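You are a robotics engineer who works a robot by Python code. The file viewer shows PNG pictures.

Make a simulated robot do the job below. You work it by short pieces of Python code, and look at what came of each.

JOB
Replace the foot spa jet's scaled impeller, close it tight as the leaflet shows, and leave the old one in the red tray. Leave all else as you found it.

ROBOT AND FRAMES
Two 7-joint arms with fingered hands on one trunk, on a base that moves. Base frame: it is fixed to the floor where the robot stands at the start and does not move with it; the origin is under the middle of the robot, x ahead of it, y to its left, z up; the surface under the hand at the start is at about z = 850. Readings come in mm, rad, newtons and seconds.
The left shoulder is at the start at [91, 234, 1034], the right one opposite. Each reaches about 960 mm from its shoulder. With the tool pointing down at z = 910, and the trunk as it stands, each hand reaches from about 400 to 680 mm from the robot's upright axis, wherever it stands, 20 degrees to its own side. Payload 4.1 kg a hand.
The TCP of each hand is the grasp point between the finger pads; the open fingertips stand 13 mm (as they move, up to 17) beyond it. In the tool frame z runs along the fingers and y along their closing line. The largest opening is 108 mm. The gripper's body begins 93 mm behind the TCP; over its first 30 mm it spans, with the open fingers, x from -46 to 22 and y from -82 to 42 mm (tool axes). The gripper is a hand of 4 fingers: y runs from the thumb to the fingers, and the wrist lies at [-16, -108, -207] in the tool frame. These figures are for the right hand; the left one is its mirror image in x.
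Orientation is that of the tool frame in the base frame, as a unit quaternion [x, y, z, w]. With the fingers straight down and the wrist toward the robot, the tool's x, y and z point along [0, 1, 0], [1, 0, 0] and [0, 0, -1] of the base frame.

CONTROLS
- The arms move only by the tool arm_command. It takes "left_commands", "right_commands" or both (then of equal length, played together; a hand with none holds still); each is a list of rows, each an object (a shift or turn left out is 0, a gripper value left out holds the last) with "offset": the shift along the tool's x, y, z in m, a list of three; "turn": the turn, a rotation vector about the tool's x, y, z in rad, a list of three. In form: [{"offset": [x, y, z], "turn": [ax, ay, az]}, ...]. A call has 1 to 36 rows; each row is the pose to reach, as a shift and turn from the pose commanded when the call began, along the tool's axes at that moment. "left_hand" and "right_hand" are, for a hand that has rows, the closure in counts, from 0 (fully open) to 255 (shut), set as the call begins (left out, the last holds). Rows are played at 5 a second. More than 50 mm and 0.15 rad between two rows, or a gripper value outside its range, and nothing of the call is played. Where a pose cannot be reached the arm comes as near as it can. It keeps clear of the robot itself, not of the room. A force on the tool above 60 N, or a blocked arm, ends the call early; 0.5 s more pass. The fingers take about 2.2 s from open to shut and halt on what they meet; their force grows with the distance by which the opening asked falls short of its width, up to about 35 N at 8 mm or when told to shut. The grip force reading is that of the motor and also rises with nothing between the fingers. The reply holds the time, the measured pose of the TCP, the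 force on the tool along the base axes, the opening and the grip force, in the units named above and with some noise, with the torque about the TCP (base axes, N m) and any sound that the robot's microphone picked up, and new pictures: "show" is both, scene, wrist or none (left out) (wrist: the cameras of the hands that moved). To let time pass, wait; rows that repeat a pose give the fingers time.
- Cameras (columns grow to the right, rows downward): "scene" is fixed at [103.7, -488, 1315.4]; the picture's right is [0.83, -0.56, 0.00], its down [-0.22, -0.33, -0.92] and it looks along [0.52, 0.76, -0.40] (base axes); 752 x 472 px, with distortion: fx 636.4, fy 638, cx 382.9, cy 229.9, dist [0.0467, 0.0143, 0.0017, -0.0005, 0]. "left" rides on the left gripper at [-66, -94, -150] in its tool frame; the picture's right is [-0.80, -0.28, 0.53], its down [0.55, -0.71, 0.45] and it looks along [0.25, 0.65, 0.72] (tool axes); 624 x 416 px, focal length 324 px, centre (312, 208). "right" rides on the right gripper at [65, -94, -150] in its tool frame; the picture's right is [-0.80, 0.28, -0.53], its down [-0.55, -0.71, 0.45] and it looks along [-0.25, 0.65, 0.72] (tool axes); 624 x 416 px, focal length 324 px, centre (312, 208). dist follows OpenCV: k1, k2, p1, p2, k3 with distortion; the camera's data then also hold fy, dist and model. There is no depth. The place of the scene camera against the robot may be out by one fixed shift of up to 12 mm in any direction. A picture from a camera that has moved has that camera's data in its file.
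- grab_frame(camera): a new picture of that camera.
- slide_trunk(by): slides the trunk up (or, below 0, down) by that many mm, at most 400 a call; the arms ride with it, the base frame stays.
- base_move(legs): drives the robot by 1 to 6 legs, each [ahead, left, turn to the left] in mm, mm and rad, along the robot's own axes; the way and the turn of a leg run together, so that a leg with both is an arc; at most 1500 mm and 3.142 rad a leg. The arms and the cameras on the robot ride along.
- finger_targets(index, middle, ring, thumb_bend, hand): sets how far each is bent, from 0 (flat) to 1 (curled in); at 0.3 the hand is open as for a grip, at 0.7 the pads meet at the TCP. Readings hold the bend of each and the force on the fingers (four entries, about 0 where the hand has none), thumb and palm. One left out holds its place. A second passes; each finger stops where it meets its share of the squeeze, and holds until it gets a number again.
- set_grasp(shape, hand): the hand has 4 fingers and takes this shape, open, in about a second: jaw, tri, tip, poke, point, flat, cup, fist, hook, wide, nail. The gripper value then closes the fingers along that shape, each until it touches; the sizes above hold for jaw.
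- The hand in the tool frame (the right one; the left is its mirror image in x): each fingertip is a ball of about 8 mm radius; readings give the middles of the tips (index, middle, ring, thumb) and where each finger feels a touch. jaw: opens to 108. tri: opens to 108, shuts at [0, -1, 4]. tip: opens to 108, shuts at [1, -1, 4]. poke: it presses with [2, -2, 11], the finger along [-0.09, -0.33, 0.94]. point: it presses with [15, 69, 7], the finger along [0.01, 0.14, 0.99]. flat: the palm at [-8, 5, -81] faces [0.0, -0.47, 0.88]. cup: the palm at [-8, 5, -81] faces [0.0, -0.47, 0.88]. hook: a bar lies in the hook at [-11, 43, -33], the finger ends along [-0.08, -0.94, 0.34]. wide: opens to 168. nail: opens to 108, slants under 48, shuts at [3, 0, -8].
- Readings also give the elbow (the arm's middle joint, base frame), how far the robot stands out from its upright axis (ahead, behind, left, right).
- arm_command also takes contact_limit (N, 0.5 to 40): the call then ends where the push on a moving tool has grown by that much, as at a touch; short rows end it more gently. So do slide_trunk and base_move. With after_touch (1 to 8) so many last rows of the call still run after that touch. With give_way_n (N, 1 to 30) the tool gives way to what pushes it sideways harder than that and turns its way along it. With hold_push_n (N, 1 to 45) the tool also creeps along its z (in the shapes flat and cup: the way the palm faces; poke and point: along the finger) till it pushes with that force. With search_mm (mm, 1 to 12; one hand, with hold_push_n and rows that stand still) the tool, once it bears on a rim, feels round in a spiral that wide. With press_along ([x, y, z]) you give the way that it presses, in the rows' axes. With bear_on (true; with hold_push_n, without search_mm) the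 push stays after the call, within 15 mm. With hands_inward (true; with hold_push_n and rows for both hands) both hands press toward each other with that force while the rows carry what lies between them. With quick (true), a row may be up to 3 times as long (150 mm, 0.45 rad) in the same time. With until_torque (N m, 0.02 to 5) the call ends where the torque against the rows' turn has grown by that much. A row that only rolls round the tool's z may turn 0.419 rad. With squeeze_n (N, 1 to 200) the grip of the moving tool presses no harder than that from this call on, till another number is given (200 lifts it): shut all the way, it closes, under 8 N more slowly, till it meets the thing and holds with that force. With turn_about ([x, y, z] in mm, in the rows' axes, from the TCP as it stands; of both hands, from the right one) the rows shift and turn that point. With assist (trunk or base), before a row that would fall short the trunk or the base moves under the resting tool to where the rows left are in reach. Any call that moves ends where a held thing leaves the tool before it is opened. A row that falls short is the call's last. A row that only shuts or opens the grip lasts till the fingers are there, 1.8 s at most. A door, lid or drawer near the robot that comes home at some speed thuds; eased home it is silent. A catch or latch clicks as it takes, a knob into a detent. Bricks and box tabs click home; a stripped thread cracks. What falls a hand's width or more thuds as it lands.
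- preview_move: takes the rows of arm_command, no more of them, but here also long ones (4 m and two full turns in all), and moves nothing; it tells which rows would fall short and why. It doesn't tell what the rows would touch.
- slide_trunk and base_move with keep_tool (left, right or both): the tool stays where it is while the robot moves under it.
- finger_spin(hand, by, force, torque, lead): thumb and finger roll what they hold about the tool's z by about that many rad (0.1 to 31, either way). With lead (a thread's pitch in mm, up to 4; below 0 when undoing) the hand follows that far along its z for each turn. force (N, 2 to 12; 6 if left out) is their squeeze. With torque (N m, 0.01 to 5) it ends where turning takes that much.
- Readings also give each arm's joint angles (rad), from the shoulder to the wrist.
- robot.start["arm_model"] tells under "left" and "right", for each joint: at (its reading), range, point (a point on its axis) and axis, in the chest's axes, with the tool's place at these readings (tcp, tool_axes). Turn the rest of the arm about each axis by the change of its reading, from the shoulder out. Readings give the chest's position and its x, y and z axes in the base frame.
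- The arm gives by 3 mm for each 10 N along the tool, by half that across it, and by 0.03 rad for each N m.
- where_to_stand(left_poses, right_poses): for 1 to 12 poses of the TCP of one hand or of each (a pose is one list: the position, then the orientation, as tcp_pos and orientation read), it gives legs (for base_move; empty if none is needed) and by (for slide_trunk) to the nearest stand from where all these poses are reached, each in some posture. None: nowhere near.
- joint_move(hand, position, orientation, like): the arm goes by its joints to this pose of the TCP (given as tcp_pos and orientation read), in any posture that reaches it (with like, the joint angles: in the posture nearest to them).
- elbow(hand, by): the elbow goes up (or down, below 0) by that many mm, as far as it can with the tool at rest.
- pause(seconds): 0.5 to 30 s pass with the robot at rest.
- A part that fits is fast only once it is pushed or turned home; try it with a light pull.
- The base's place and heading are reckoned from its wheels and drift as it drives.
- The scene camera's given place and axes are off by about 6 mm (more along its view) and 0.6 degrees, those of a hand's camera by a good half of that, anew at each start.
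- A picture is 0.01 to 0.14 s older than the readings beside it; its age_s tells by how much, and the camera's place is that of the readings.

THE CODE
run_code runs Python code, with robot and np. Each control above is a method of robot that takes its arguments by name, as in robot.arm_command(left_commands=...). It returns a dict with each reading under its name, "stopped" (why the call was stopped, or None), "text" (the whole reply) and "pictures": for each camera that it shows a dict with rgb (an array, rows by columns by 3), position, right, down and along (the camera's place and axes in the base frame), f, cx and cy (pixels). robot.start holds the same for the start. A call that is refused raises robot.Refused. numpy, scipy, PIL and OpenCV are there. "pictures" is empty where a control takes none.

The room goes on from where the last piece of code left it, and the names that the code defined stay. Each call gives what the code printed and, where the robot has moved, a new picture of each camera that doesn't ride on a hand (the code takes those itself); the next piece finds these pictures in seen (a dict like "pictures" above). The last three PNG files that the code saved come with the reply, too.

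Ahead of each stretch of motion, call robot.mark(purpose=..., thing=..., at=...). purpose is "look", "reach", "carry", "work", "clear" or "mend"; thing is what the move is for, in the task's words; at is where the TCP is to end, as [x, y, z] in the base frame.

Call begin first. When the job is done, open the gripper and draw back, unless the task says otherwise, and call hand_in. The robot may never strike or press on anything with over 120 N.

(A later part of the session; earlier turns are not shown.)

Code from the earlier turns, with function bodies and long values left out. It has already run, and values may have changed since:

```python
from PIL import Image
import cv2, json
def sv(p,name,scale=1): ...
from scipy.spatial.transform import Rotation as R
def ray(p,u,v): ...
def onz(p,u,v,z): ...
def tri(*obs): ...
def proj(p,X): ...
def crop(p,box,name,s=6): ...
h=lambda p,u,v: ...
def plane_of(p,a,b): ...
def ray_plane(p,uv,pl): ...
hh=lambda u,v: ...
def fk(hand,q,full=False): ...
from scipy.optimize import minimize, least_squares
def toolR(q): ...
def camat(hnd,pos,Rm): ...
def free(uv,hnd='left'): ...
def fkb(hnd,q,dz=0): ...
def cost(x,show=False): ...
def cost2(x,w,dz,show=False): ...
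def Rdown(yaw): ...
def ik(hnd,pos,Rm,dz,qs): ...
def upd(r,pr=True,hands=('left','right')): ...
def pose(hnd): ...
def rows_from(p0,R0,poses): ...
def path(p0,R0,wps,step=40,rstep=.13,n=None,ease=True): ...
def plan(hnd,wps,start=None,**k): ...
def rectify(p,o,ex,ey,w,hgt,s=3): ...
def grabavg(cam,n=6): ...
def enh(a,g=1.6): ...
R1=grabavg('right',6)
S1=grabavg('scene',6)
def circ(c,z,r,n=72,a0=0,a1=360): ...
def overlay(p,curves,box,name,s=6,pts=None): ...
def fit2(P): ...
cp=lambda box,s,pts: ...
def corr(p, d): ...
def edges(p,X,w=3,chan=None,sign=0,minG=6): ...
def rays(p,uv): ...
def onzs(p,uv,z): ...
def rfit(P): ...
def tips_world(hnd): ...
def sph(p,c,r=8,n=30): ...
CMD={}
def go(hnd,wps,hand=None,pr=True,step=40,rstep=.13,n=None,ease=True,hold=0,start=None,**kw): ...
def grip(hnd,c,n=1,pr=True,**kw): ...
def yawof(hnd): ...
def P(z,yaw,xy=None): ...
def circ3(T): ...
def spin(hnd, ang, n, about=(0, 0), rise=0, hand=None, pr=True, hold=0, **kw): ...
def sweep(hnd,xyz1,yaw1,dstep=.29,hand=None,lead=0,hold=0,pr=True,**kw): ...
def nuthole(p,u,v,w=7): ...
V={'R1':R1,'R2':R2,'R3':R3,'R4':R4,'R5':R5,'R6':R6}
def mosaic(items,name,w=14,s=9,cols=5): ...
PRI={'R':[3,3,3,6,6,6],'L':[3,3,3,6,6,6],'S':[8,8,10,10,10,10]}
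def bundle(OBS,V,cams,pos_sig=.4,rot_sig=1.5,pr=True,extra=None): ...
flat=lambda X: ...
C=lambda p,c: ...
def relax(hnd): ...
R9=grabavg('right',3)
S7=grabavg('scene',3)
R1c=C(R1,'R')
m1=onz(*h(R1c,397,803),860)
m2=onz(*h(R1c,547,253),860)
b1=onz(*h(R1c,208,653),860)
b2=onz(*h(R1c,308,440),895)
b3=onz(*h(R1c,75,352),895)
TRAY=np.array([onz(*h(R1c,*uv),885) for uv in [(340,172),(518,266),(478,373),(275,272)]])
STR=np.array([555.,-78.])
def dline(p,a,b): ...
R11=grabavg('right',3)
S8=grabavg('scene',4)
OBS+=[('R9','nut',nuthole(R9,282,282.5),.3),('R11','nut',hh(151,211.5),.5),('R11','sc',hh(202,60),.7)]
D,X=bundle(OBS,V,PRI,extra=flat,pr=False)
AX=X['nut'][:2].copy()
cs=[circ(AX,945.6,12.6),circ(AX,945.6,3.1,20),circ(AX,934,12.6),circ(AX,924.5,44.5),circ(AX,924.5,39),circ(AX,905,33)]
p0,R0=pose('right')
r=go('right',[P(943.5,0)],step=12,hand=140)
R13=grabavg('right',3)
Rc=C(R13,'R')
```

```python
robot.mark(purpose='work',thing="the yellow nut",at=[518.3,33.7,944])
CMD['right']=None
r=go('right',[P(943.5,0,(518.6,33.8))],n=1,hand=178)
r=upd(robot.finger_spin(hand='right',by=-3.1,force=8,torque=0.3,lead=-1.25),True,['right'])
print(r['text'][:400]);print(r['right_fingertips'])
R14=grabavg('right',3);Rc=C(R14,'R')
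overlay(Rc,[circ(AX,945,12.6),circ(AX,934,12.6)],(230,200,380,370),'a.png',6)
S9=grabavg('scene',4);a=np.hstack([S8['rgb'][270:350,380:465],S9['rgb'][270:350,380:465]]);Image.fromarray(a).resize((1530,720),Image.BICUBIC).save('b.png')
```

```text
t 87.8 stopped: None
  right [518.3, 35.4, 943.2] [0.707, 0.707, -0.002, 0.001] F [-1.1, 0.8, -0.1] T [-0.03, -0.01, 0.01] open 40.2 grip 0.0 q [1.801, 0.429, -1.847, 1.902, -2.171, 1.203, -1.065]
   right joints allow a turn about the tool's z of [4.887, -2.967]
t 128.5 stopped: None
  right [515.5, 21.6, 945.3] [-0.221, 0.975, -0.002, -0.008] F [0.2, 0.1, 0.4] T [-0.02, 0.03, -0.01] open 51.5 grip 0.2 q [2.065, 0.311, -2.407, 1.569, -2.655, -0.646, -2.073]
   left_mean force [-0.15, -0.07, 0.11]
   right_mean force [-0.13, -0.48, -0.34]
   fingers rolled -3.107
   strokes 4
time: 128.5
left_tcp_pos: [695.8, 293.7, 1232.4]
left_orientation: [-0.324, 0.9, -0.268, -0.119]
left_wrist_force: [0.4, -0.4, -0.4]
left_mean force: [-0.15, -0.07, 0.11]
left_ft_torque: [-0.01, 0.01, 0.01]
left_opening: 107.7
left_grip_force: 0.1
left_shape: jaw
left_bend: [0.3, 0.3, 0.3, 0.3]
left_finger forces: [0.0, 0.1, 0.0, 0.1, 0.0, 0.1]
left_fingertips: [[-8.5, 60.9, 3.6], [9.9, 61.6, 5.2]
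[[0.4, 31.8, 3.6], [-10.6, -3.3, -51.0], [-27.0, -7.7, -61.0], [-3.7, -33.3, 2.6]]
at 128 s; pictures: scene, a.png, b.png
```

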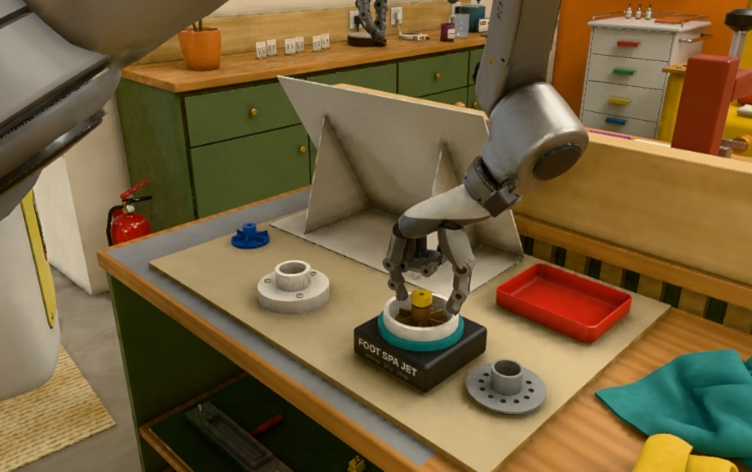

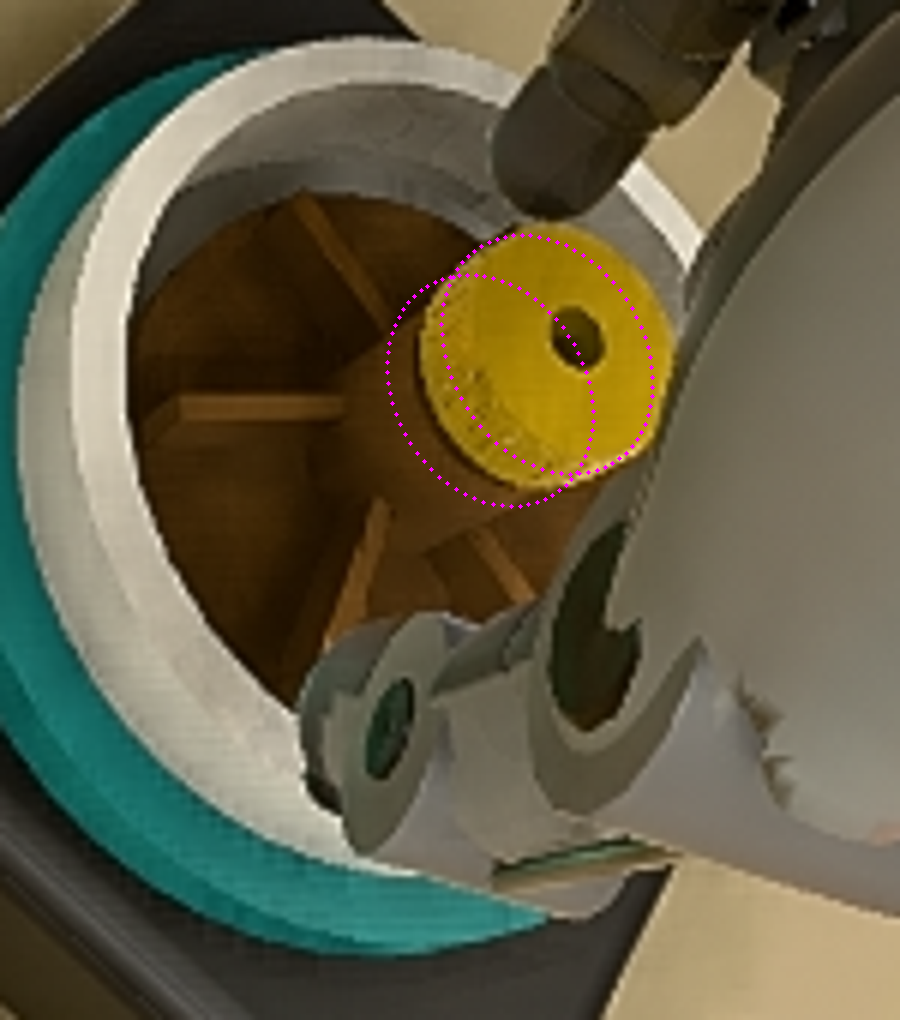

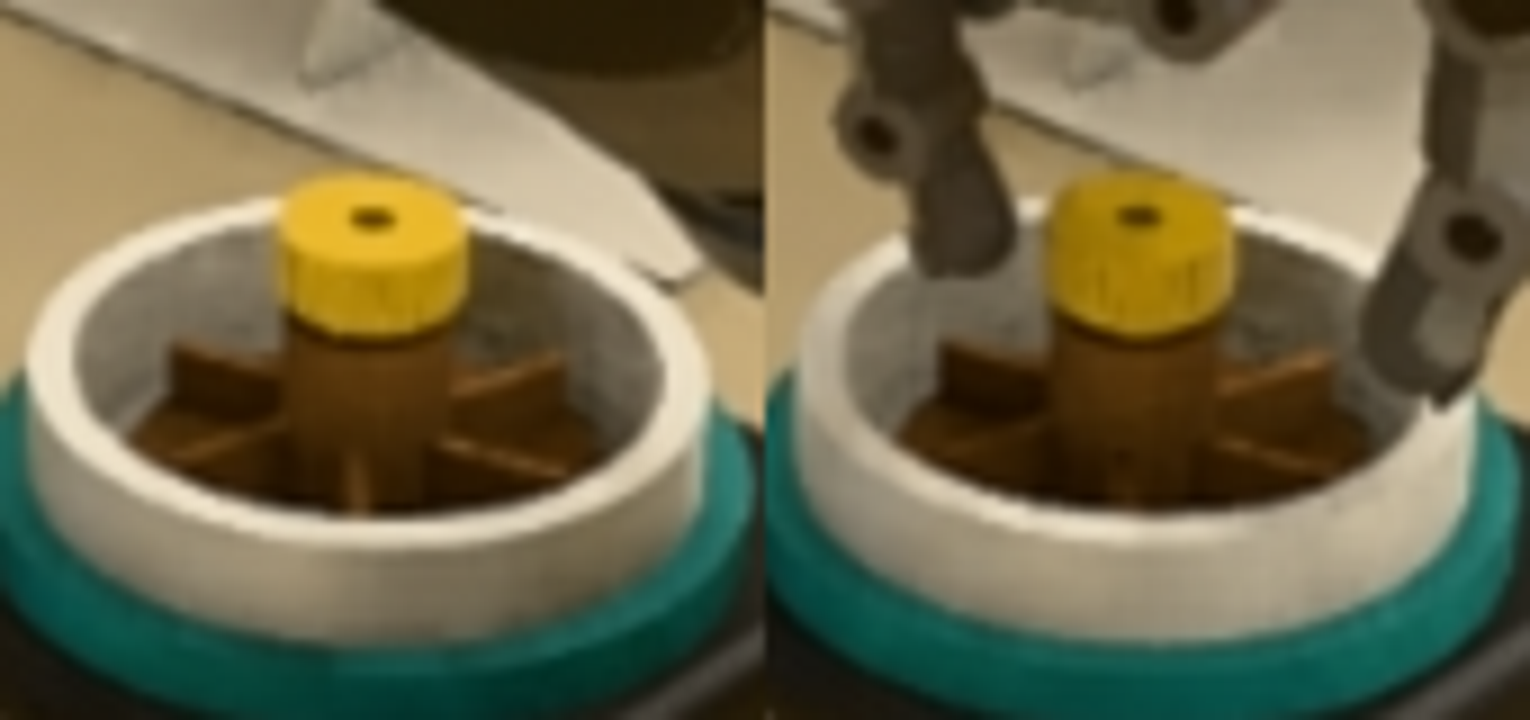

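```python
print(r['text'][400:])
a=np.hstack([S1['rgb'][280:400,345:495],S9['rgb'][280:400,345:495]]);Image.fromarray(a).resize((1500,600),Image.BICUBIC).save('a.png')
def shift(A,B,box):
    a=np.asarray(A['rgb'],np.float32).mean(2)[box[1]:box[3],box[0]:box[2]];b=np.asarray(B['rgb'],np.float32).mean(2)[box[1]:box[3],box[0]:box[2]]
    W=np.eye(2,3,dtype=np.float32);cc,W=cv2.findTransformECC(a,b,W,cv2.MOTION_TRANSLATION,(3,100,1e-6),None,1);return np.round(W[:,2],2).tolist(),round(cc,3)
for nm,B in (('S7',S7),('S8',S8),('S9',S9)):
    print(nm,'left corner',shift(S1,B,(345,318,375,365)),'near corner',shift(S1,B,(405,360,445,398)),'right',shift(S1,B,(470,320,495,355)),'ref',shift(S1,B,(140,250,170,275)))
sv(R14,'r.png',2)
print(tri((C(R14,'R'),*nuthole(R14,326.2,256)),(C(S9,'S'),421.2,293.6)))
print(onz(C(R14,'R'),*nuthole(R14,326.2,256),945),onz(C(R13,'R'),*nuthole(R13,311,263.5),945))
```

```text
, [28.2, 62.4, -0.3], [7.3, -60.9, 2.1]]
left_joint angles: [1.906, 0.862, -1.782, 0.932, 2.325, -1.979, 2.564]
left_elbow: [414.3, 370.1, 1444.8]
right_tcp_pos: [515.5, 21.6, 945.3]
right_orientation: [-0.221, 0.975, -0.002, -0.008]
right_wrist_force: [0.2, 0.1, 0.4]
right_mean force: [-0.13, -0.48, -0.34]
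right_ft_torque: [-0.02, 0.03, -0.01]
right_opening: 51.5
right_grip_force: 0.2
right_shape: tip
right_bend: [0.52, 0.93, 0.95, 0.51]
right_finger forces: [0.1, 0.0, 0.0, 0.0, 0.1, 0.0]
right_fingertips: [[0.4, 31.8, 3.6], [-10.6, -3.3, -51.0], [-27.0, -7.7, -61.0], [-3.7, -33.3, 2.6]]
right_joint angles: [2.065, 0.311, -2.407, 1.569, -2.655, -0.646, -2.073]
right_elbow: [436.2, -164.7, 1446.2]
trunk travel left (down, up): [-771.0, 169.0]
robot x, y, heading: [-1.2, -1.4, -0.0]
stands out: [841.0, 289.0, 452.0, 306.0]
chest position: [5.8, 2.1, 1264.1]
chest axes: [[1.0, 0.0, -0.0051], [0.0, 1.0, -0.0012], [0.0051, 0.0012, 1.0]]
fingers rolled: -3.107
strokes: 4
S7 left corner ([0.3100000023841858, -0.0], 0.995) near corner ([0.27000001072883606, -0.20999999344348907], 0.978) right ([0.12999999523162842, -0.09000000357627869], 0.995) ref ([0.07999999821186066, -0.009999999776482582], 0.994)
S8 left corner ([0.3100000023841858, -0.029999999329447746], 0.995) near corner ([0.4000000059604645, -0.03999999910593033], 0.955) right ([-10.399999618530273, 22.649999618530273], 0.913) ref ([0.05999999865889549, -0.029999999329447746], 0.994)
S9 left corner ([0.550000011920929, -0.41999998688697815], 0.976) near corner ([0.49000000953674316, -0.6100000143051147], 0.968) right ([0.25999999046325684, -0.3100000023841858], 0.975) ref ([0.09000000357627869, -0.009999999776482582], 0.993)
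(array([519.6,  36.5, 944.1]), [1.2, 1.2])
[519.1  37.2 945. ] [517.8  33.8 945. ]
at 128 s; pictures: a.png, r.png
```

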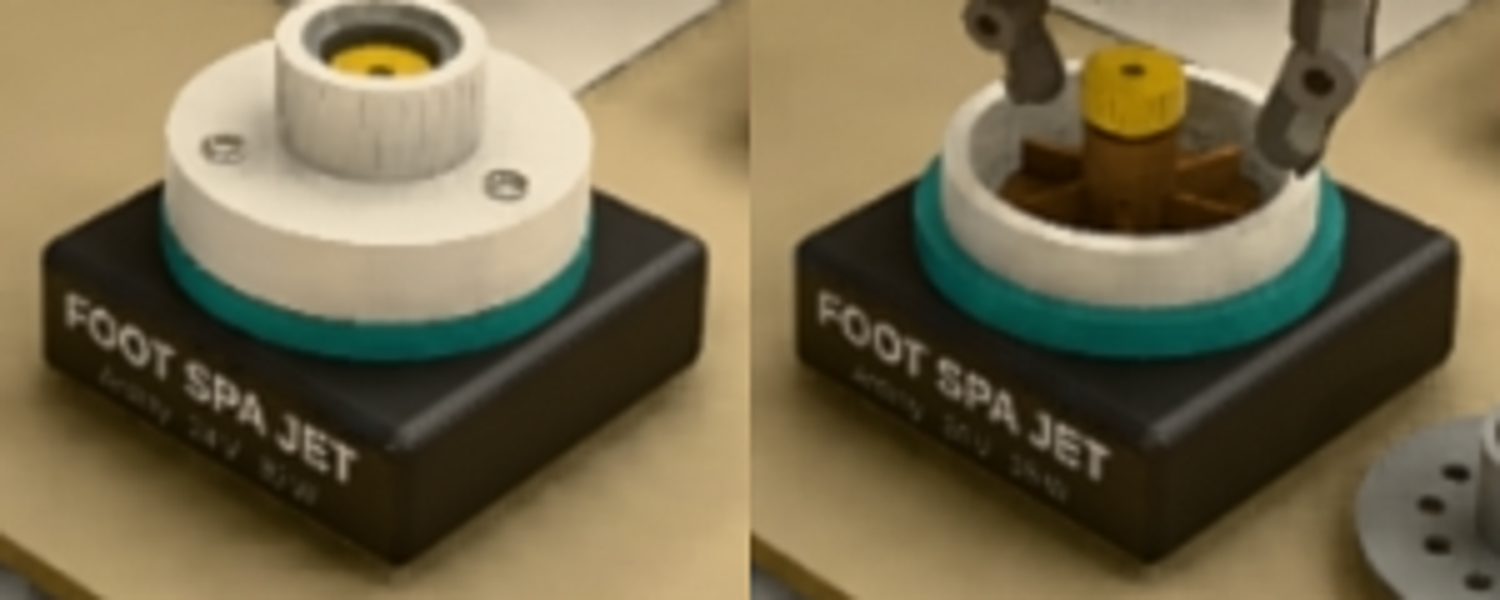

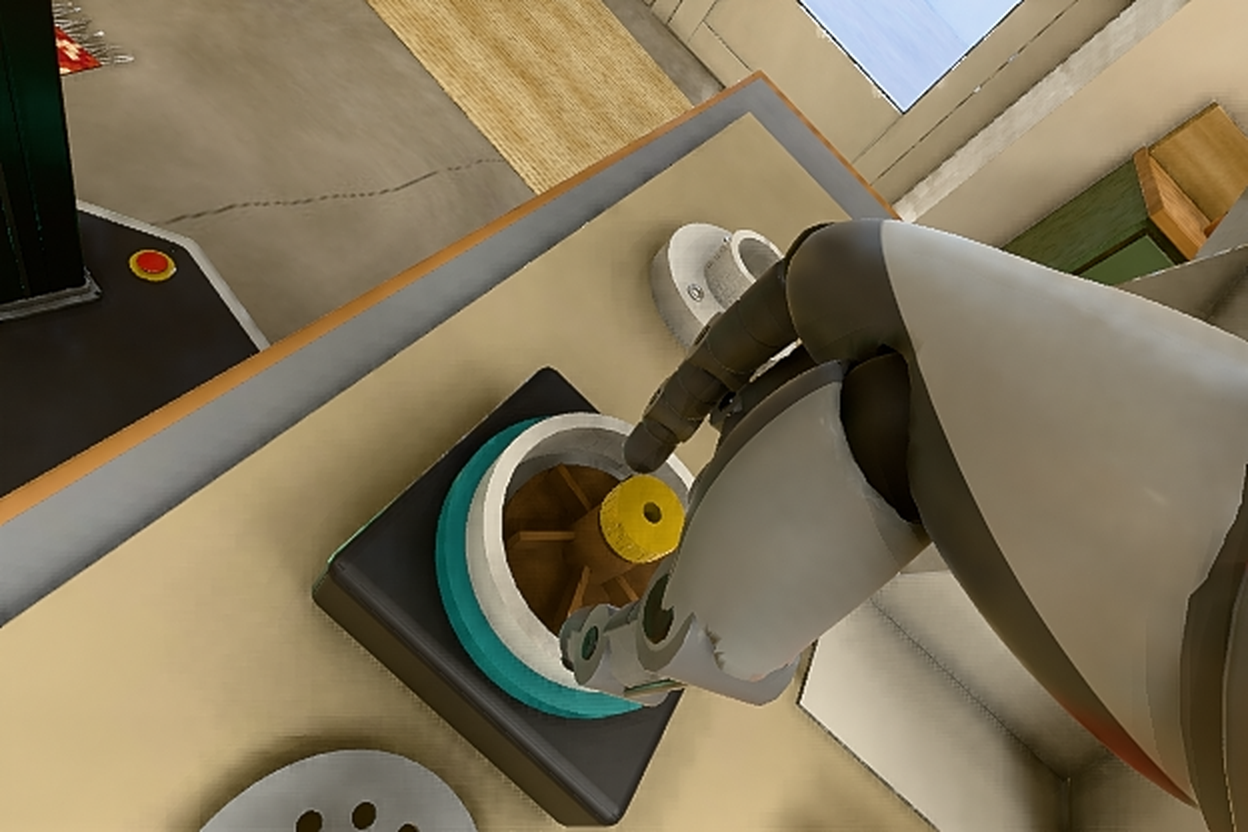

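```python
AX=np.array([519.1,35.0]);CMD['right']=None
robot.mark(purpose='mend',thing="the yellow nut",at=[519,35,943])
p0,R0=pose('right');y0=yawof('right');n=13;ps=[]
for i in range(1,n+1):
    u=i/n;w=min(1,u*3);w2=np.clip((u-.15)*3,0,1)
    ps.append((np.r_[p0[:2]+(AX-p0[:2])*w2,p0[2]+(970-p0[2])*w],Rdown(np.radians(y0+(-82-y0)*max(0,(i-1)/(n-1))))))
def rows_cont(p0,R0,ps):
    rows=rows_from(p0,R0,ps)
    for i,rw in enumerate(rows):
        if i and np.linalg.norm(np.array(rw['turn'])-rows[i-1]['turn'])>3:
            t=np.array(rw['turn']);a=np.linalg.norm(t);rw['turn']=(t/a*(a-2*np.pi)).tolist()
    return rows
ps=[(p0+[0,0,12],R0),(p0+[0,0,22],R0)]+[(np.r_[p0[:2]+(AX-p0[:2])*i/12,967.3+2.7*i/12],Rdown(np.radians(y0+(-82-y0)*i/12))) for i in range(1,13)]
try: r=robot.arm_command(right_commands=rows_cont(p0,R0,ps))
except robot.Refused as e:
    print(e)
    ps=[(p0+[0,0,12],R0)]+[(np.r_[p0[:2]+(AX-p0[:2])*i/24,min(970,p0[2]+12+6*i)],Rdown(np.radians(y0+(-82-y0)*i/24))) for i in range(1,25)]
    r=robot.arm_command(right_commands=rows_cont(p0,R0,ps))
upd(r,True,['right'])
r=upd(robot.set_grasp(shape='tri',hand='right'),True,['right'])
R15=grabavg('right',5);Rc=C(R15,'R')
uv=proj(Rc,np.r_[AX,945])[0];uv=nuthole(R15,*uv);uv=nuthole(R15,*uv);print(uv,onz(Rc,*uv,945),tri((Rc,*uv),(C(R14,'R'),*nuthole(R14,326.2,256))))
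overlay(Rc,[circ(AX,945,12.6),circ(AX,934,12.6),circ(AX,922.5,45.3)],(200,200,380,390),'a.png',5)
```

```text
t 131.7 stopped: None
  right [520.5, 35.0, 970.4] [0.998, 0.065, 0.001, -0.001] F [0.5, 0.1, -0.3] T [-0.01, 0.02, -0.02] open 51.2 grip 0.0 q [1.731, 0.232, -1.733, 1.377, -1.513, 1.752, -0.271]
   right joints allow a turn about the tool's z of [3.491, -4.363]
t 132.6 stopped: None
  right [519.0, 36.5, 967.6] [0.998, 0.069, 0.0, -0.001] F [0.4, -0.3, -1.2] T [0.02, 0.03, 0.04] open 99.5 grip 0.1 q [1.73, 0.23, -1.735, 1.377, -1.517, 1.752, -0.278]
(np.float64(294.5763130700454), np.float64(275.5813676596127)) [519.8  35.2 945. ] (array([519.6,  36. , 946.1]), [0.6, 0.6])
at 133 s; pictures: scene, a.png
```

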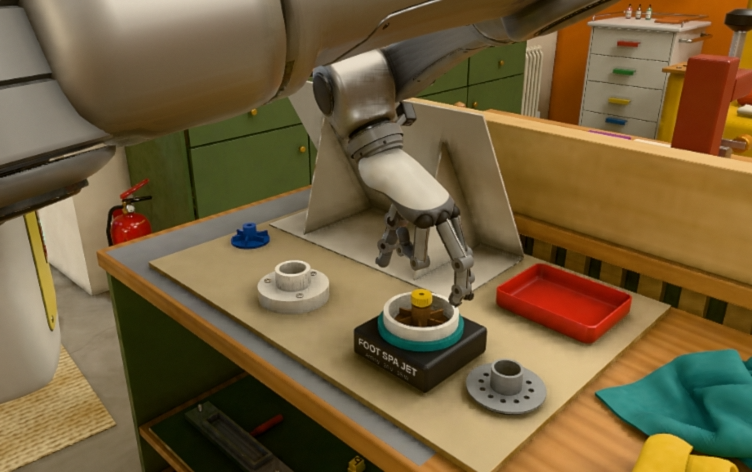

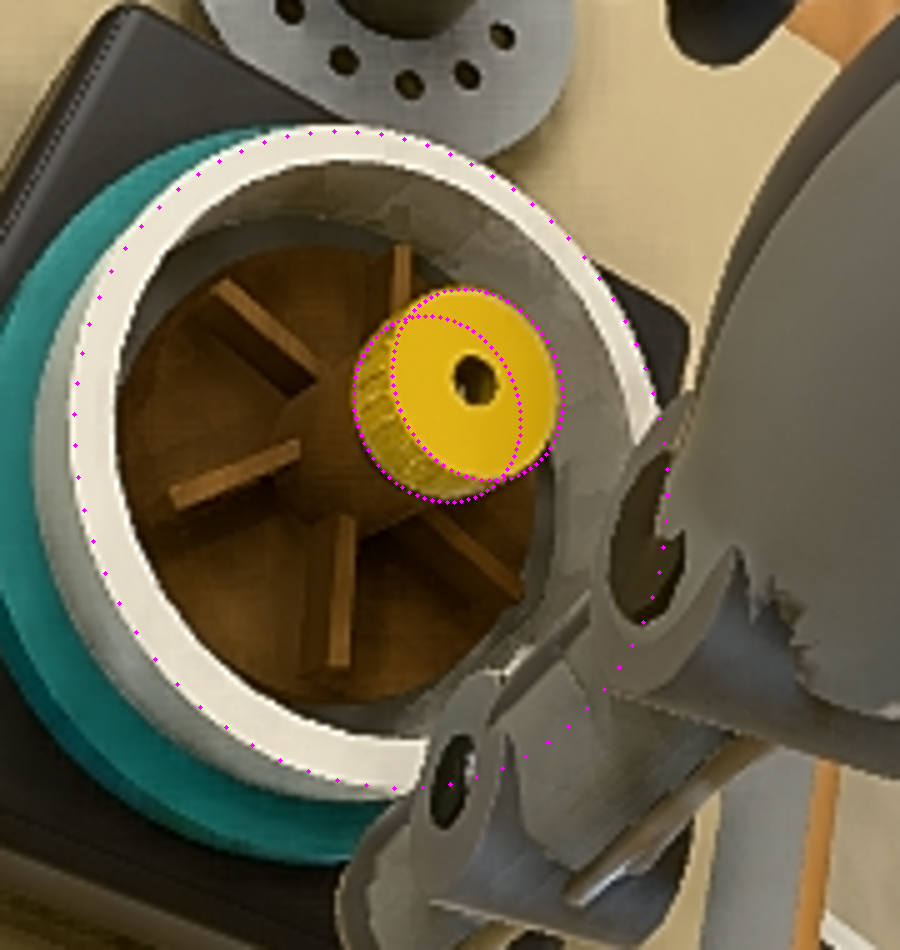

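```python
AX=np.array([519.6,35.4])
def blend(hnd,w=.5):
    p,Rm=pose(hnd)
    if CMD.get(hnd) is None: CMD[hnd]=(p,Rm);return
    pc,Rc_=CMD[hnd];CMD[hnd]=(pc+w*(p-pc),R.from_rotvec(w*R.from_matrix(Rm@Rc_.T).as_rotvec()).as_matrix()@Rc_)
CMD['right']=ps[-1];blend('right')
robot.mark(purpose='work',thing="the yellow nut",at=[519.6,35.4,943.5])
r=go('right',[P(943.5,-82)],step=8,hand=160);blend('right',.3)
r=grip('right',255,1,squeeze_n=22)
R16=grabavg('right',3)
r=sweep('right',(AX[0],AX[1],943.5),95,dstep=.22,until_torque=0.35,hold_push_n=2.5,press_along=[0,0,-1])
R17=grabavg('right',3)
a=np.hstack([R16['rgb'][220:330,260:370],R17['rgb'][220:330,260:370]]);Image.fromarray(a).resize((1540,770),Image.BICUBIC).save('a.png')
S10=grabavg('scene',4);a=np.hstack([S9['rgb'][270:350,380:465],S10['rgb'][270:350,380:465]]);Image.fromarray(a).resize((1530,720),Image.BICUBIC).save('b.png')
```

```text
t 134.0 stopped: None
  right [519.2, 34.5, 942.9] [0.998, 0.069, 0.0, -0.001] F [-0.5, 0.5, -0.5] T [0.02, 0.03, -0.02] open 46.5 grip 0.1 q [1.695, 0.208, -1.758, 1.354, -1.543, 1.726, -0.272]
   right joints allow a turn about the tool's z of [3.491, -4.538]
t 136.0 stopped: None
  right [521.7, 33.9, 944.0] [0.998, 0.068, 0.001, 0.0] F [3.0, -3.8, 0.6] T [-0.05, -0.05, 0.01] open 11.9 grip 22.1 q [1.696, 0.209, -1.758, 1.353, -1.545, 1.728, -0.272]
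   left_mean force [-0.21, -0.03, 0.09]
   right_mean force [0.44, -1.18, 0.2]
   right_touch [[7.4, 7.4, 5.6], [-8.8, 9.6, 4.2], None, [-1.7, -12.0, 2.7]]
   right joints allow a turn about the tool's z of [3.491, -4.538]
  tips [[8.9, 11.4, 4.5], [-9.8, 14.9, 3.9], [-26.9, -6.3, -64.2], [0.2, -16.7, 3.2]] ff [12.9, 11.0, 0.1, 0.0, 17.7, 0.0]
t 139.9 stopped: None
  right [516.0, 33.3, 945.8] [-0.042, 0.999, 0.001, -0.005] F [-6.6, -2.3, -2.0] T [0.04, 0.06, -0.04] open 11.6 grip 22.1 q [2.066, 0.382, -2.347, 1.686, -2.531, -0.358, -1.93]
   right_touch [[5.2, 6.2, 4.4], [-8.9, 10.8, 4.2], None, [-2.3, -11.5, 1.9]]
   right joints allow a turn about the tool's z of [6.283, -1.396]
  yaw 94.8 tips [[10.9, 7.6, 4.2], [-10.8, 14.7, 4.3], [-28.7, -5.0, -71.0], [-0.5, -17.4, 1.7]]
at 140 s; pictures: scene, a.png, b.png
```

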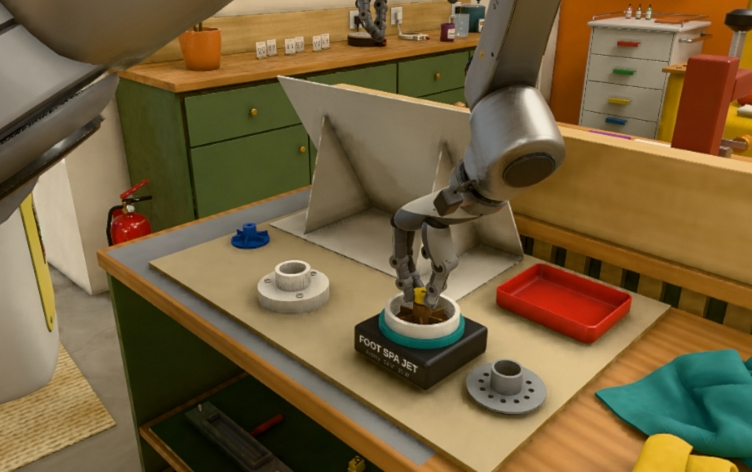

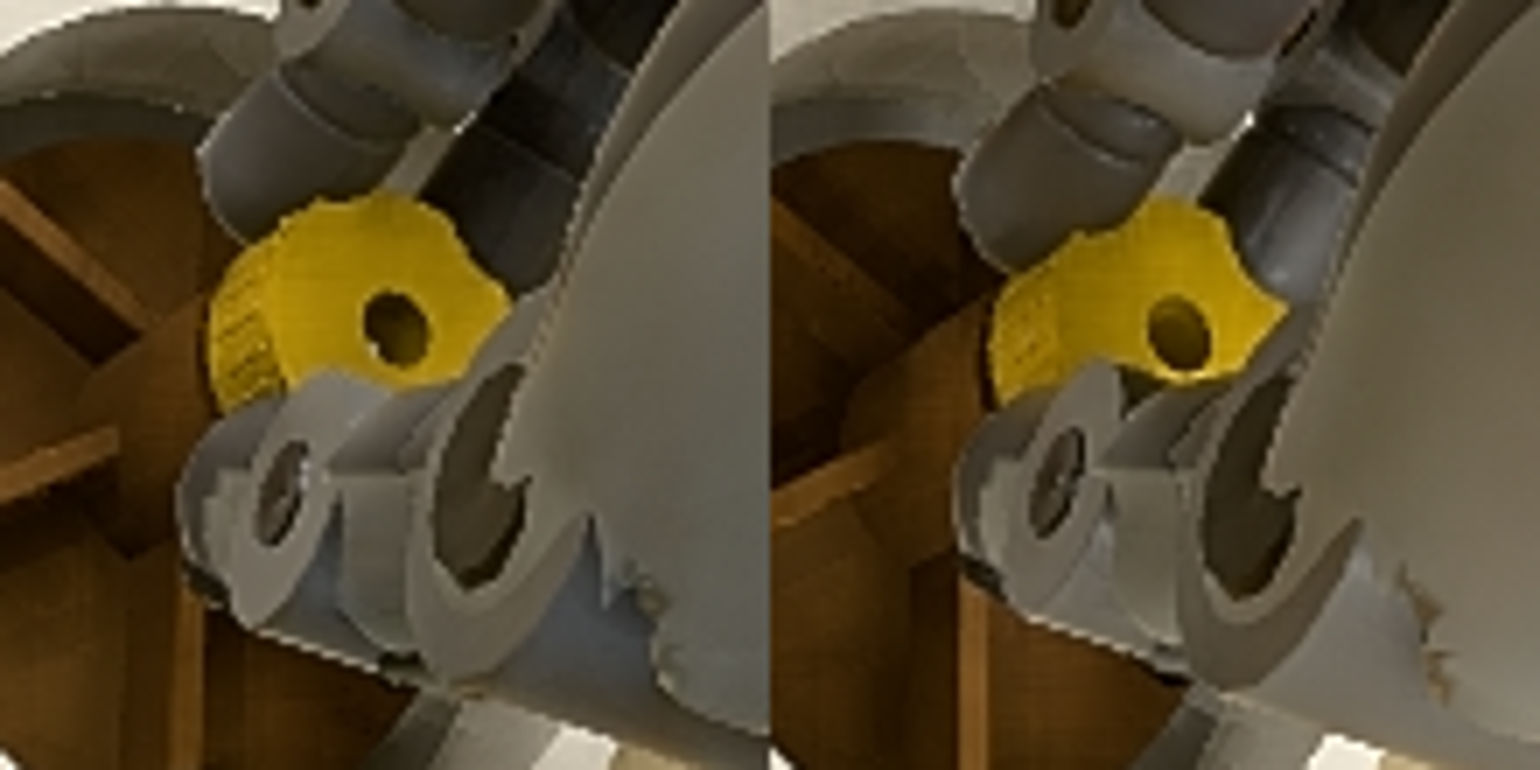

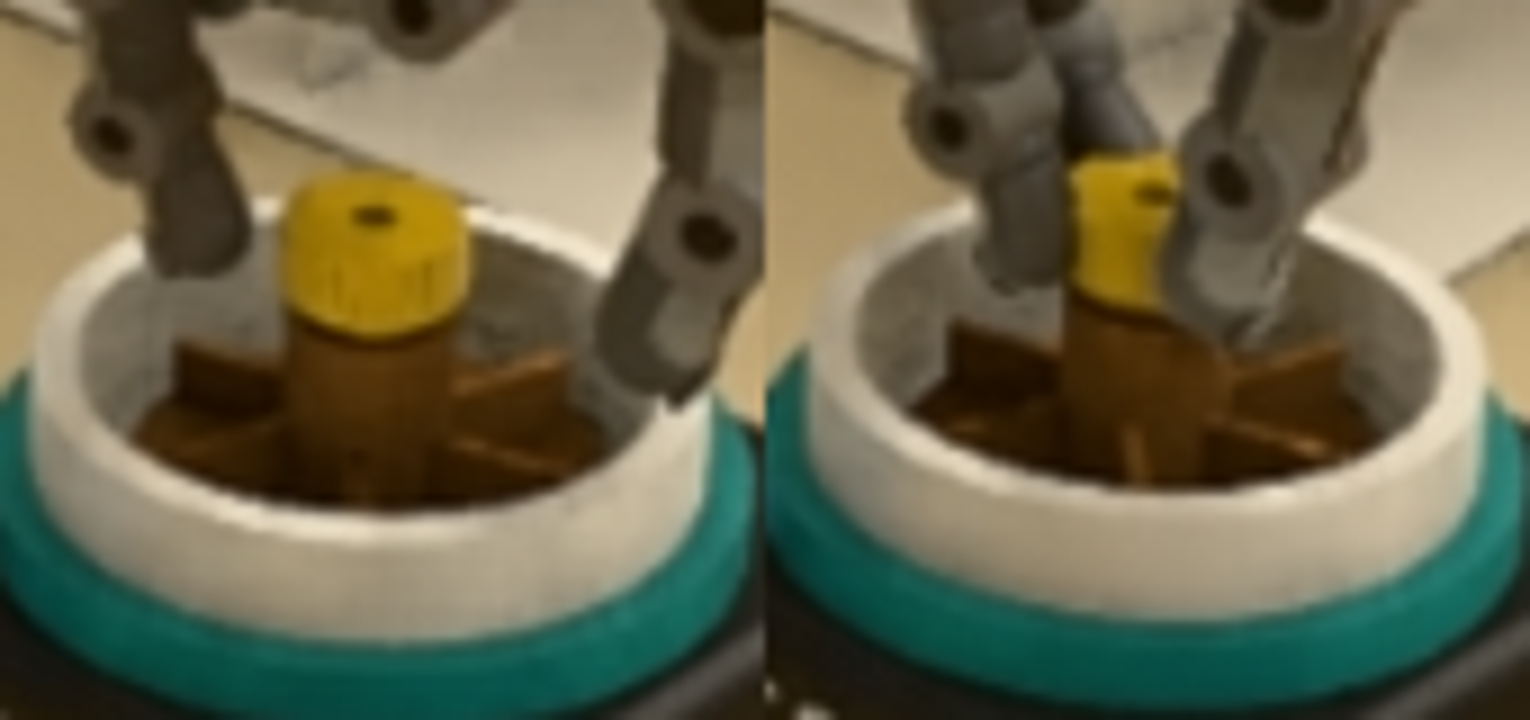

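```python
def intool(hnd,Xw,ps=None):
    p,Rm=ps or pose(hnd);return Rm.T@(Xw-p)
def nutpos(p,z,guess=None,c='R'):
    Rc=C(p,c);uv=guess if guess is not None else proj(Rc,np.r_[AX,z])[0]
    for _ in range(3): uv=nuthole(p,*uv,w=6)
    return onz(Rc,*uv,z),uv
X17,uv=nutpos(R17,945.5,(318,267.5));print(X17,uv,intool('right',X17))
X16,uv=nutpos(R16,945.3,(316,267));print(X16,uv)
for nm,B in (('S10',S10),):
    print(nm,'left corner',shift(S1,B,(345,318,375,365)),'near corner',shift(S1,B,(405,360,445,398)),'right',shift(S1,B,(470,320,495,355)))
def basemove(B,ref=S1):
    out=[]
    for box,uv,z in (((345,318,375,365),(355,340),880),((405,360,445,398),(425,378),880),((470,320,495,355),(485,338),880)):
        try: s,cc=shift(ref,B,box)
        except Exception: continue
        if cc<.9 or np.abs(s).max()>12: continue
        Sc=C(S1,'S');a=onz(Sc,*uv,z);b=onz(Sc,uv[0]+s[0],uv[1]+s[1],z);out.append((a[:2],b[:2]))
    A=np.array([o[0] for o in out]);Bb=np.array([o[1] for o in out]);c0=np.array([518.3,33.4])
    f=lambda x:((A-c0)@np.array([[np.cos(x[2]),np.sin(x[2])],[-np.sin(x[2]),np.cos(x[2])]])+c0+x[:2]-Bb).ravel()
    x=least_squares(f,np.zeros(3)).x;return c0+x[:2],round(np.degrees(x[2]),1),len(out)
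print(basemove(S9),basemove(S10))
sv(R17,'r.png',2)
```

```text
[524.8  37.5 945.5] (np.float64(318.0780614734103), np.float64(267.7540413075297)) [-9.1  3.4  0.2]
[517.8  33.5 945.3] (np.float64(316.0091072424261), np.float64(266.32662164673815))
S10 left corner ([1.2699999809265137, -3.2899999618530273], 0.981) near corner ([1.4299999475479126, -3.380000114440918], 0.939) right ([0.8199999928474426, -0.800000011920929], 0.998)
(array([519.3,  33.8]), np.float64(-0.0), 3) (array([522.9,  36.4]), np.float64(-1.4), 3)
at 140 s; pictures: r.png
```

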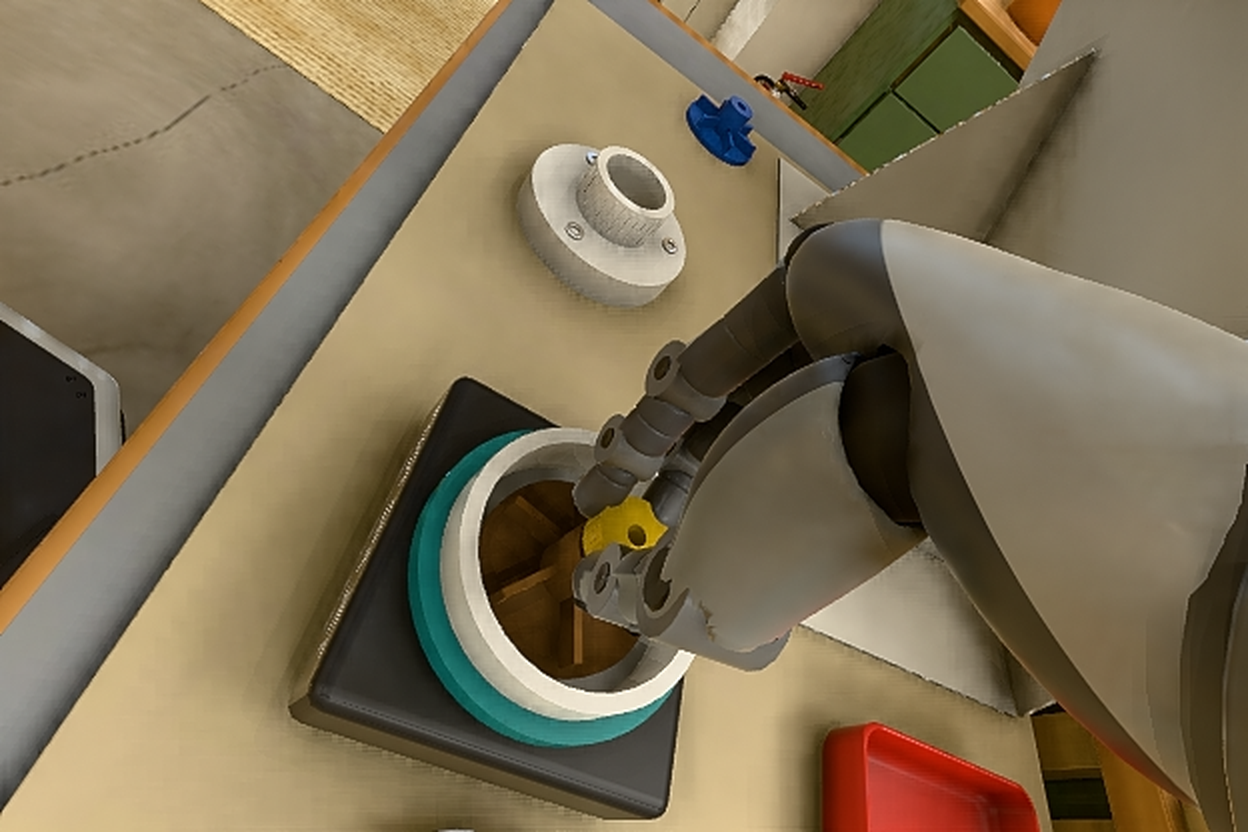

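```python
robot.mark(purpose='mend',thing="the jet's base",at=[514,33,944])
r=grip('right',255,4,give_way_n=1)
print(yawof('right'))
S11=grabavg('scene',4);print(basemove(S11),shift(S1,S11,(345,318,375,365)),shift(S1,S11,(405,360,445,398)),shift(S1,S11,(470,320,495,355)))
R18=grabavg('right',4);X18,uv=nutpos(R18,945.5,(318,267.5));print(X18,uv,intool('right',X18))
```

```text
t 141.2 stopped: None
  right [513.0, 34.0, 945.6] [-0.042, 0.999, 0.002, -0.002] F [-1.7, -1.7, -2.6] T [0.06, 0.01, -0.03] open 11.0 grip 22.5 q [2.063, 0.389, -2.34, 1.703, -2.525, -0.335, -1.941]
   left_mean force [0.01, -0.04, -0.09]
   right_mean force [-5.79, -1.4, -2.21]
   right_touch [[5.6, 5.6, 3.5], [-8.3, 11.6, 4.0], None, [-2.7, -11.9, 1.2]]
   right joints allow a turn about the tool's z of [6.283, -1.396]
  tips [[8.9, 7.2, 4.3], [-8.9, 14.9, 3.8], [-28.7, -5.0, -71.0], [-0.5, -17.4, 1.7]] ff [15.9, 15.8, 0.1, 0.0, 18.1, 0.1]
94.8143708322723
(array([519.5,  33.8]), np.float64(-0.0), 3) ([0.699999988079071, -0.44999998807907104], 0.978) ([0.7200000286102295, -0.6000000238418579], 0.988) ([0.4099999964237213, -0.36000001430511475], 0.958)
[520.1  33.3 945.5] (np.float64(318.1890814081408), np.float64(268.7600385038504)) [-7.  -1.3  0.1]
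at 141 s; pictures: scene
```

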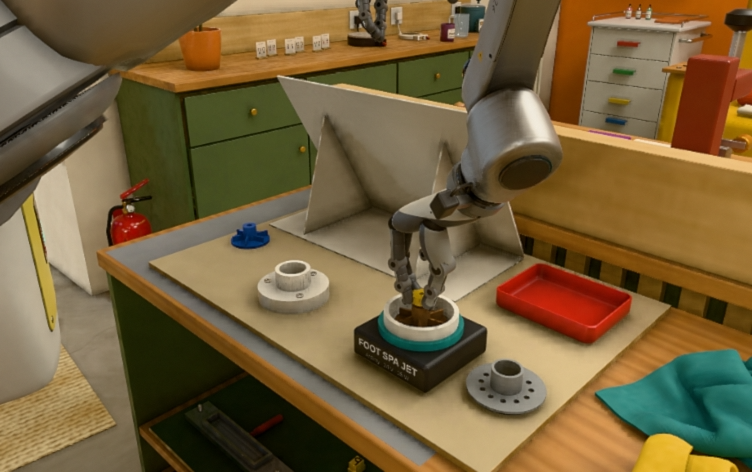

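```python
AX=np.array([519.5,34.2])
robot.mark(purpose='work',thing="the yellow nut",at=[519.5,34.2,944])
relax('right')
p0,R0=CMD['right'];y0=yawof('right')
def backswing(z,yaw1,hand,n=11,off=(0,0)):
    p0,R0=CMD.get('right') or pose('right');y0=np.degrees(np.arctan2(R0[1,1],R0[0,1]));ps=[(p0,R0)]
    for i in range(1,n+1):
        Rm=Rdown(np.radians(y0+(yaw1-y0)*i/n));t=np.r_[AX,z]-Rm@np.r_[off,0];ps.append((p0+(t-p0)*min(1,i/3),Rm))
    r=upd(robot.arm_command(right_commands=rows_cont(p0,R0,ps),right_hand=hand),True,['right']);CMD['right']=ps[-1];blend('right',.4);return r
r=backswing(943.8,-82,160)
R19=grabavg('right',5);X19,uv=nutpos(R19,945.5);print('nut',X19,intool('right',X19))
r=grip('right',222,1,squeeze_n=15)
R20=grabavg('right',5);X20,uv=nutpos(R20,945.5);print('nut',X20,intool('right',X20))
a=np.hstack([R19['rgb'][220:330,260:370],R20['rgb'][220:330,260:370]]);Image.fromarray(a).resize((1540,770),Image.BICUBIC).save('a.png')
```

```text
Traceback (most recent call last):
  File "code40", line 11, in <module>
    r=backswing(943.8,-82,160)
  File "code40", line 10, in backswing
    r=upd(robot.arm_command(right_commands=rows_cont(p0,R0,ps),right_hand=hand),True,['right']);CMD['right']=ps[-1];blend('right',.4);return r
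          ~~~~~~~~~~~~~~~~~^^^^^^^^^^^^^^^^^^^^^^^^^^^^^^^^^^^^^^^^^^^^^^^^^^^^
Refused: row 2 steps farther than a row can; nothing moved
at 141 s; pictures: scene
```

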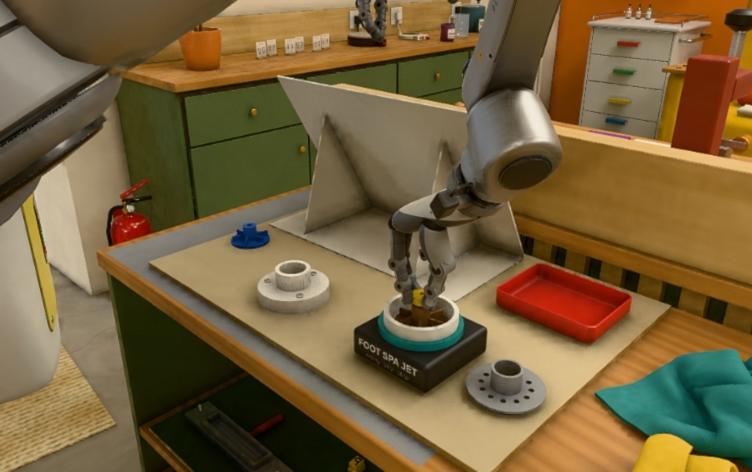

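```python
def backswing(z,yaw1,hand,n=11,off=(0,0)):
    p0,R0=CMD.get('right') or pose('right');y0=np.degrees(np.arctan2(R0[1,1],R0[0,1]))
    for nn in (n,int(np.ceil(abs(np.radians(yaw1-y0))/.145))):
        ps=[(p0,R0)];t=np.r_[AX,z]-Rdown(np.radians(yaw1))@np.r_[off,0]
        for i in range(1,nn+1): ps.append((p0+(t-p0)*i/nn,Rdown(np.radians(y0+(yaw1-y0)*i/nn))))
        try: r=robot.arm_command(right_commands=rows_cont(p0,R0,ps),right_hand=hand);break
        except robot.Refused as e: print(e)
    upd(r,True,['right']);CMD['right']=ps[-1];blend('right',.4);return r
r=backswing(943.8,-82,150)
R19=grabavg('right',5);X19,uv=nutpos(R19,945.5);print('nut',X19,intool('right',X19))
r=grip('right',222,1,squeeze_n=15)
R20=grabavg('right',5);X20,uv=nutpos(R20,945.5);print('nut',X20,intool('right',X20))
a=np.hstack([R19['rgb'][220:330,260:370],R20['rgb'][220:330,260:370]]);Image.fromarray(a).resize((1540,770),Image.BICUBIC).save('a.png')
```

```text
t 145.1 stopped: None
  right [520.8, 35.2, 943.7] [0.998, 0.07, 0.0, 0.003] F [-0.4, -0.2, 0.1] T [-0.01, 0.02, 0.0] open 44.2 grip 0.0 q [1.642, 0.215, -1.691, 1.353, -1.613, 1.791, -0.272]
   right joints allow a turn about the tool's z of [3.491, -4.363]
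nut [519.5  33.3 945.5] [-1.5  1.7 -1.8]
t 146.4 stopped: None
  right [520.3, 36.0, 943.3] [0.997, 0.073, 0.001, 0.002] F [0.0, 4.2, -0.1] T [-0.01, 0.0, -0.01] open 24.3 grip 15.4 q [1.642, 0.213, -1.691, 1.353, -1.616, 1.787, -0.278]
   left_mean force [0.1, 0.16, 0.11]
   right_mean force [-0.21, 1.96, -0.33]
   right_touch [[6.1, 11.1, 2.7], [-6.9, 12.1, 1.7], None, [-1.1, -11.2, 1.8]]
   right joints allow a turn about the tool's z of [3.491, -4.363]
  tips [[8.8, 14.8, 3.3], [-9.8, 16.7, 2.5], [-27.4, -6.8, -64.0], [-0.3, -16.9, 1.7]] ff [3.3, 3.5, 0.0, 0.0, 11.4, 0.1]
nut [519.8  33.4 945.5] [-0.9  2.5 -2.2]
at 146 s; pictures: scene, a.png
```

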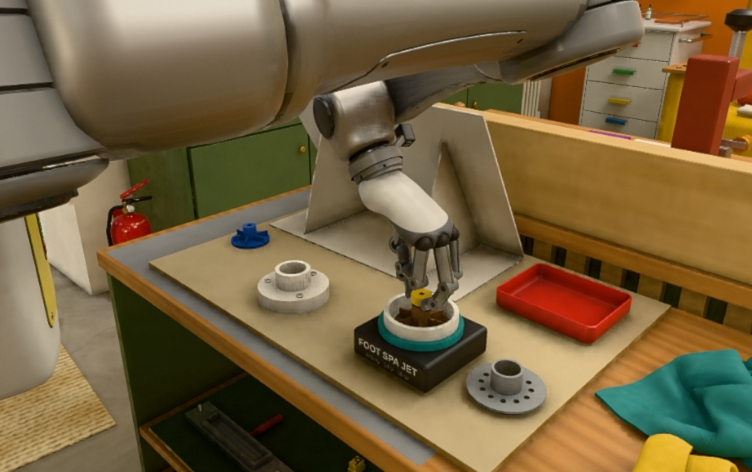

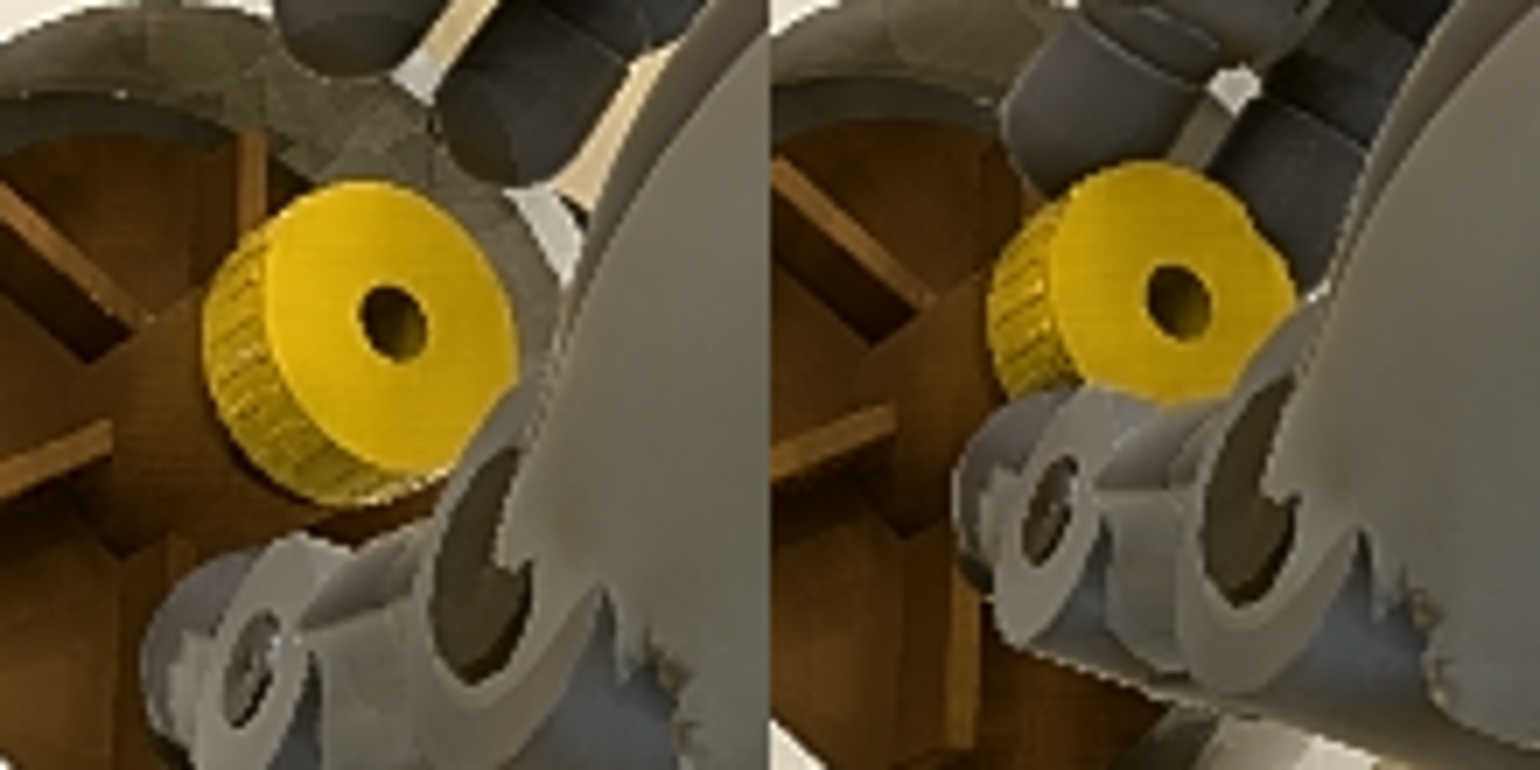

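```python
def roll(hnd,deg,dstep=.22,hand=None,hold=0,**kw):
    n=int(np.ceil(abs(np.radians(deg))/dstep));rows=[dict(offset=[0,0,0],turn=[0,0,-np.radians(deg)*i/n]) for i in range(1,n+1)]
    rows+=[rows[-1]]*hold;a={hnd+'_commands':rows}
    if hand is not None:a[hnd+'_hand']=hand
    r=upd(robot.arm_command(**a,**kw),True,[hnd]);CMD[hnd]=None
    print('  yaw',round(yawof(hnd),1),'tilt',np.round(np.degrees(pose(hnd)[1][:2,2]),1),'tips',r[hnd+'_fingertips'],r[hnd+'_finger forces']);return r
r=roll('right',150,give_way_n=1.5,hold_push_n=1.5,press_along=[0,0,-1],until_torque=0.35)
R21=grabavg('right',4);S12=grabavg('scene',4);print(basemove(S12))
X21,uv=nutpos(R21,946.5,(317,263));print('nut',X21,intool('right',X21))
a=np.hstack([R20['rgb'][220:330,260:370],R21['rgb'][220:330,260:370]]);Image.fromarray(a).resize((1540,770),Image.BICUBIC).save('a.png')
a=np.hstack([S9['rgb'][270:350,380:465],S12['rgb'][270:350,380:465]]);Image.fromarray(a).resize((1530,720),Image.BICUBIC).save('b.png')
```

```text
t 149.3 stopped: None
  right [516.8, 34.0, 944.7] [0.191, 0.982, -0.003, 0.006] F [-1.6, -4.5, -3.8] T [0.02, -0.01, -0.04] open 19.1 grip 14.8 q [1.977, 0.517, -2.189, 1.834, -2.246, 0.126, -1.967]
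   right_touch [[5.2, 11.0, 3.7], [-6.9, 11.8, 2.5], None, [1.2, -10.7, 3.4]]
   right joints allow a turn about the tool's z of [6.109, -1.745]
  yaw 68.0 tilt [ 0.6 -0.5] tips [[9.2, 13.9, 3.3], [-9.5, 15.7, 3.6], [-26.9, -4.4, -71.3], [-0.1, -16.3, 3.8]] [3.8, 7.0, 0.0, 0.0, 12.7, 0.1]
(array([519.6,  33.8]), np.float64(0.0), 3)
nut [519.5  34.3 946.5] [-2.4  1.3 -1.8]
at 149 s; pictures: scene, a.png, b.png
```

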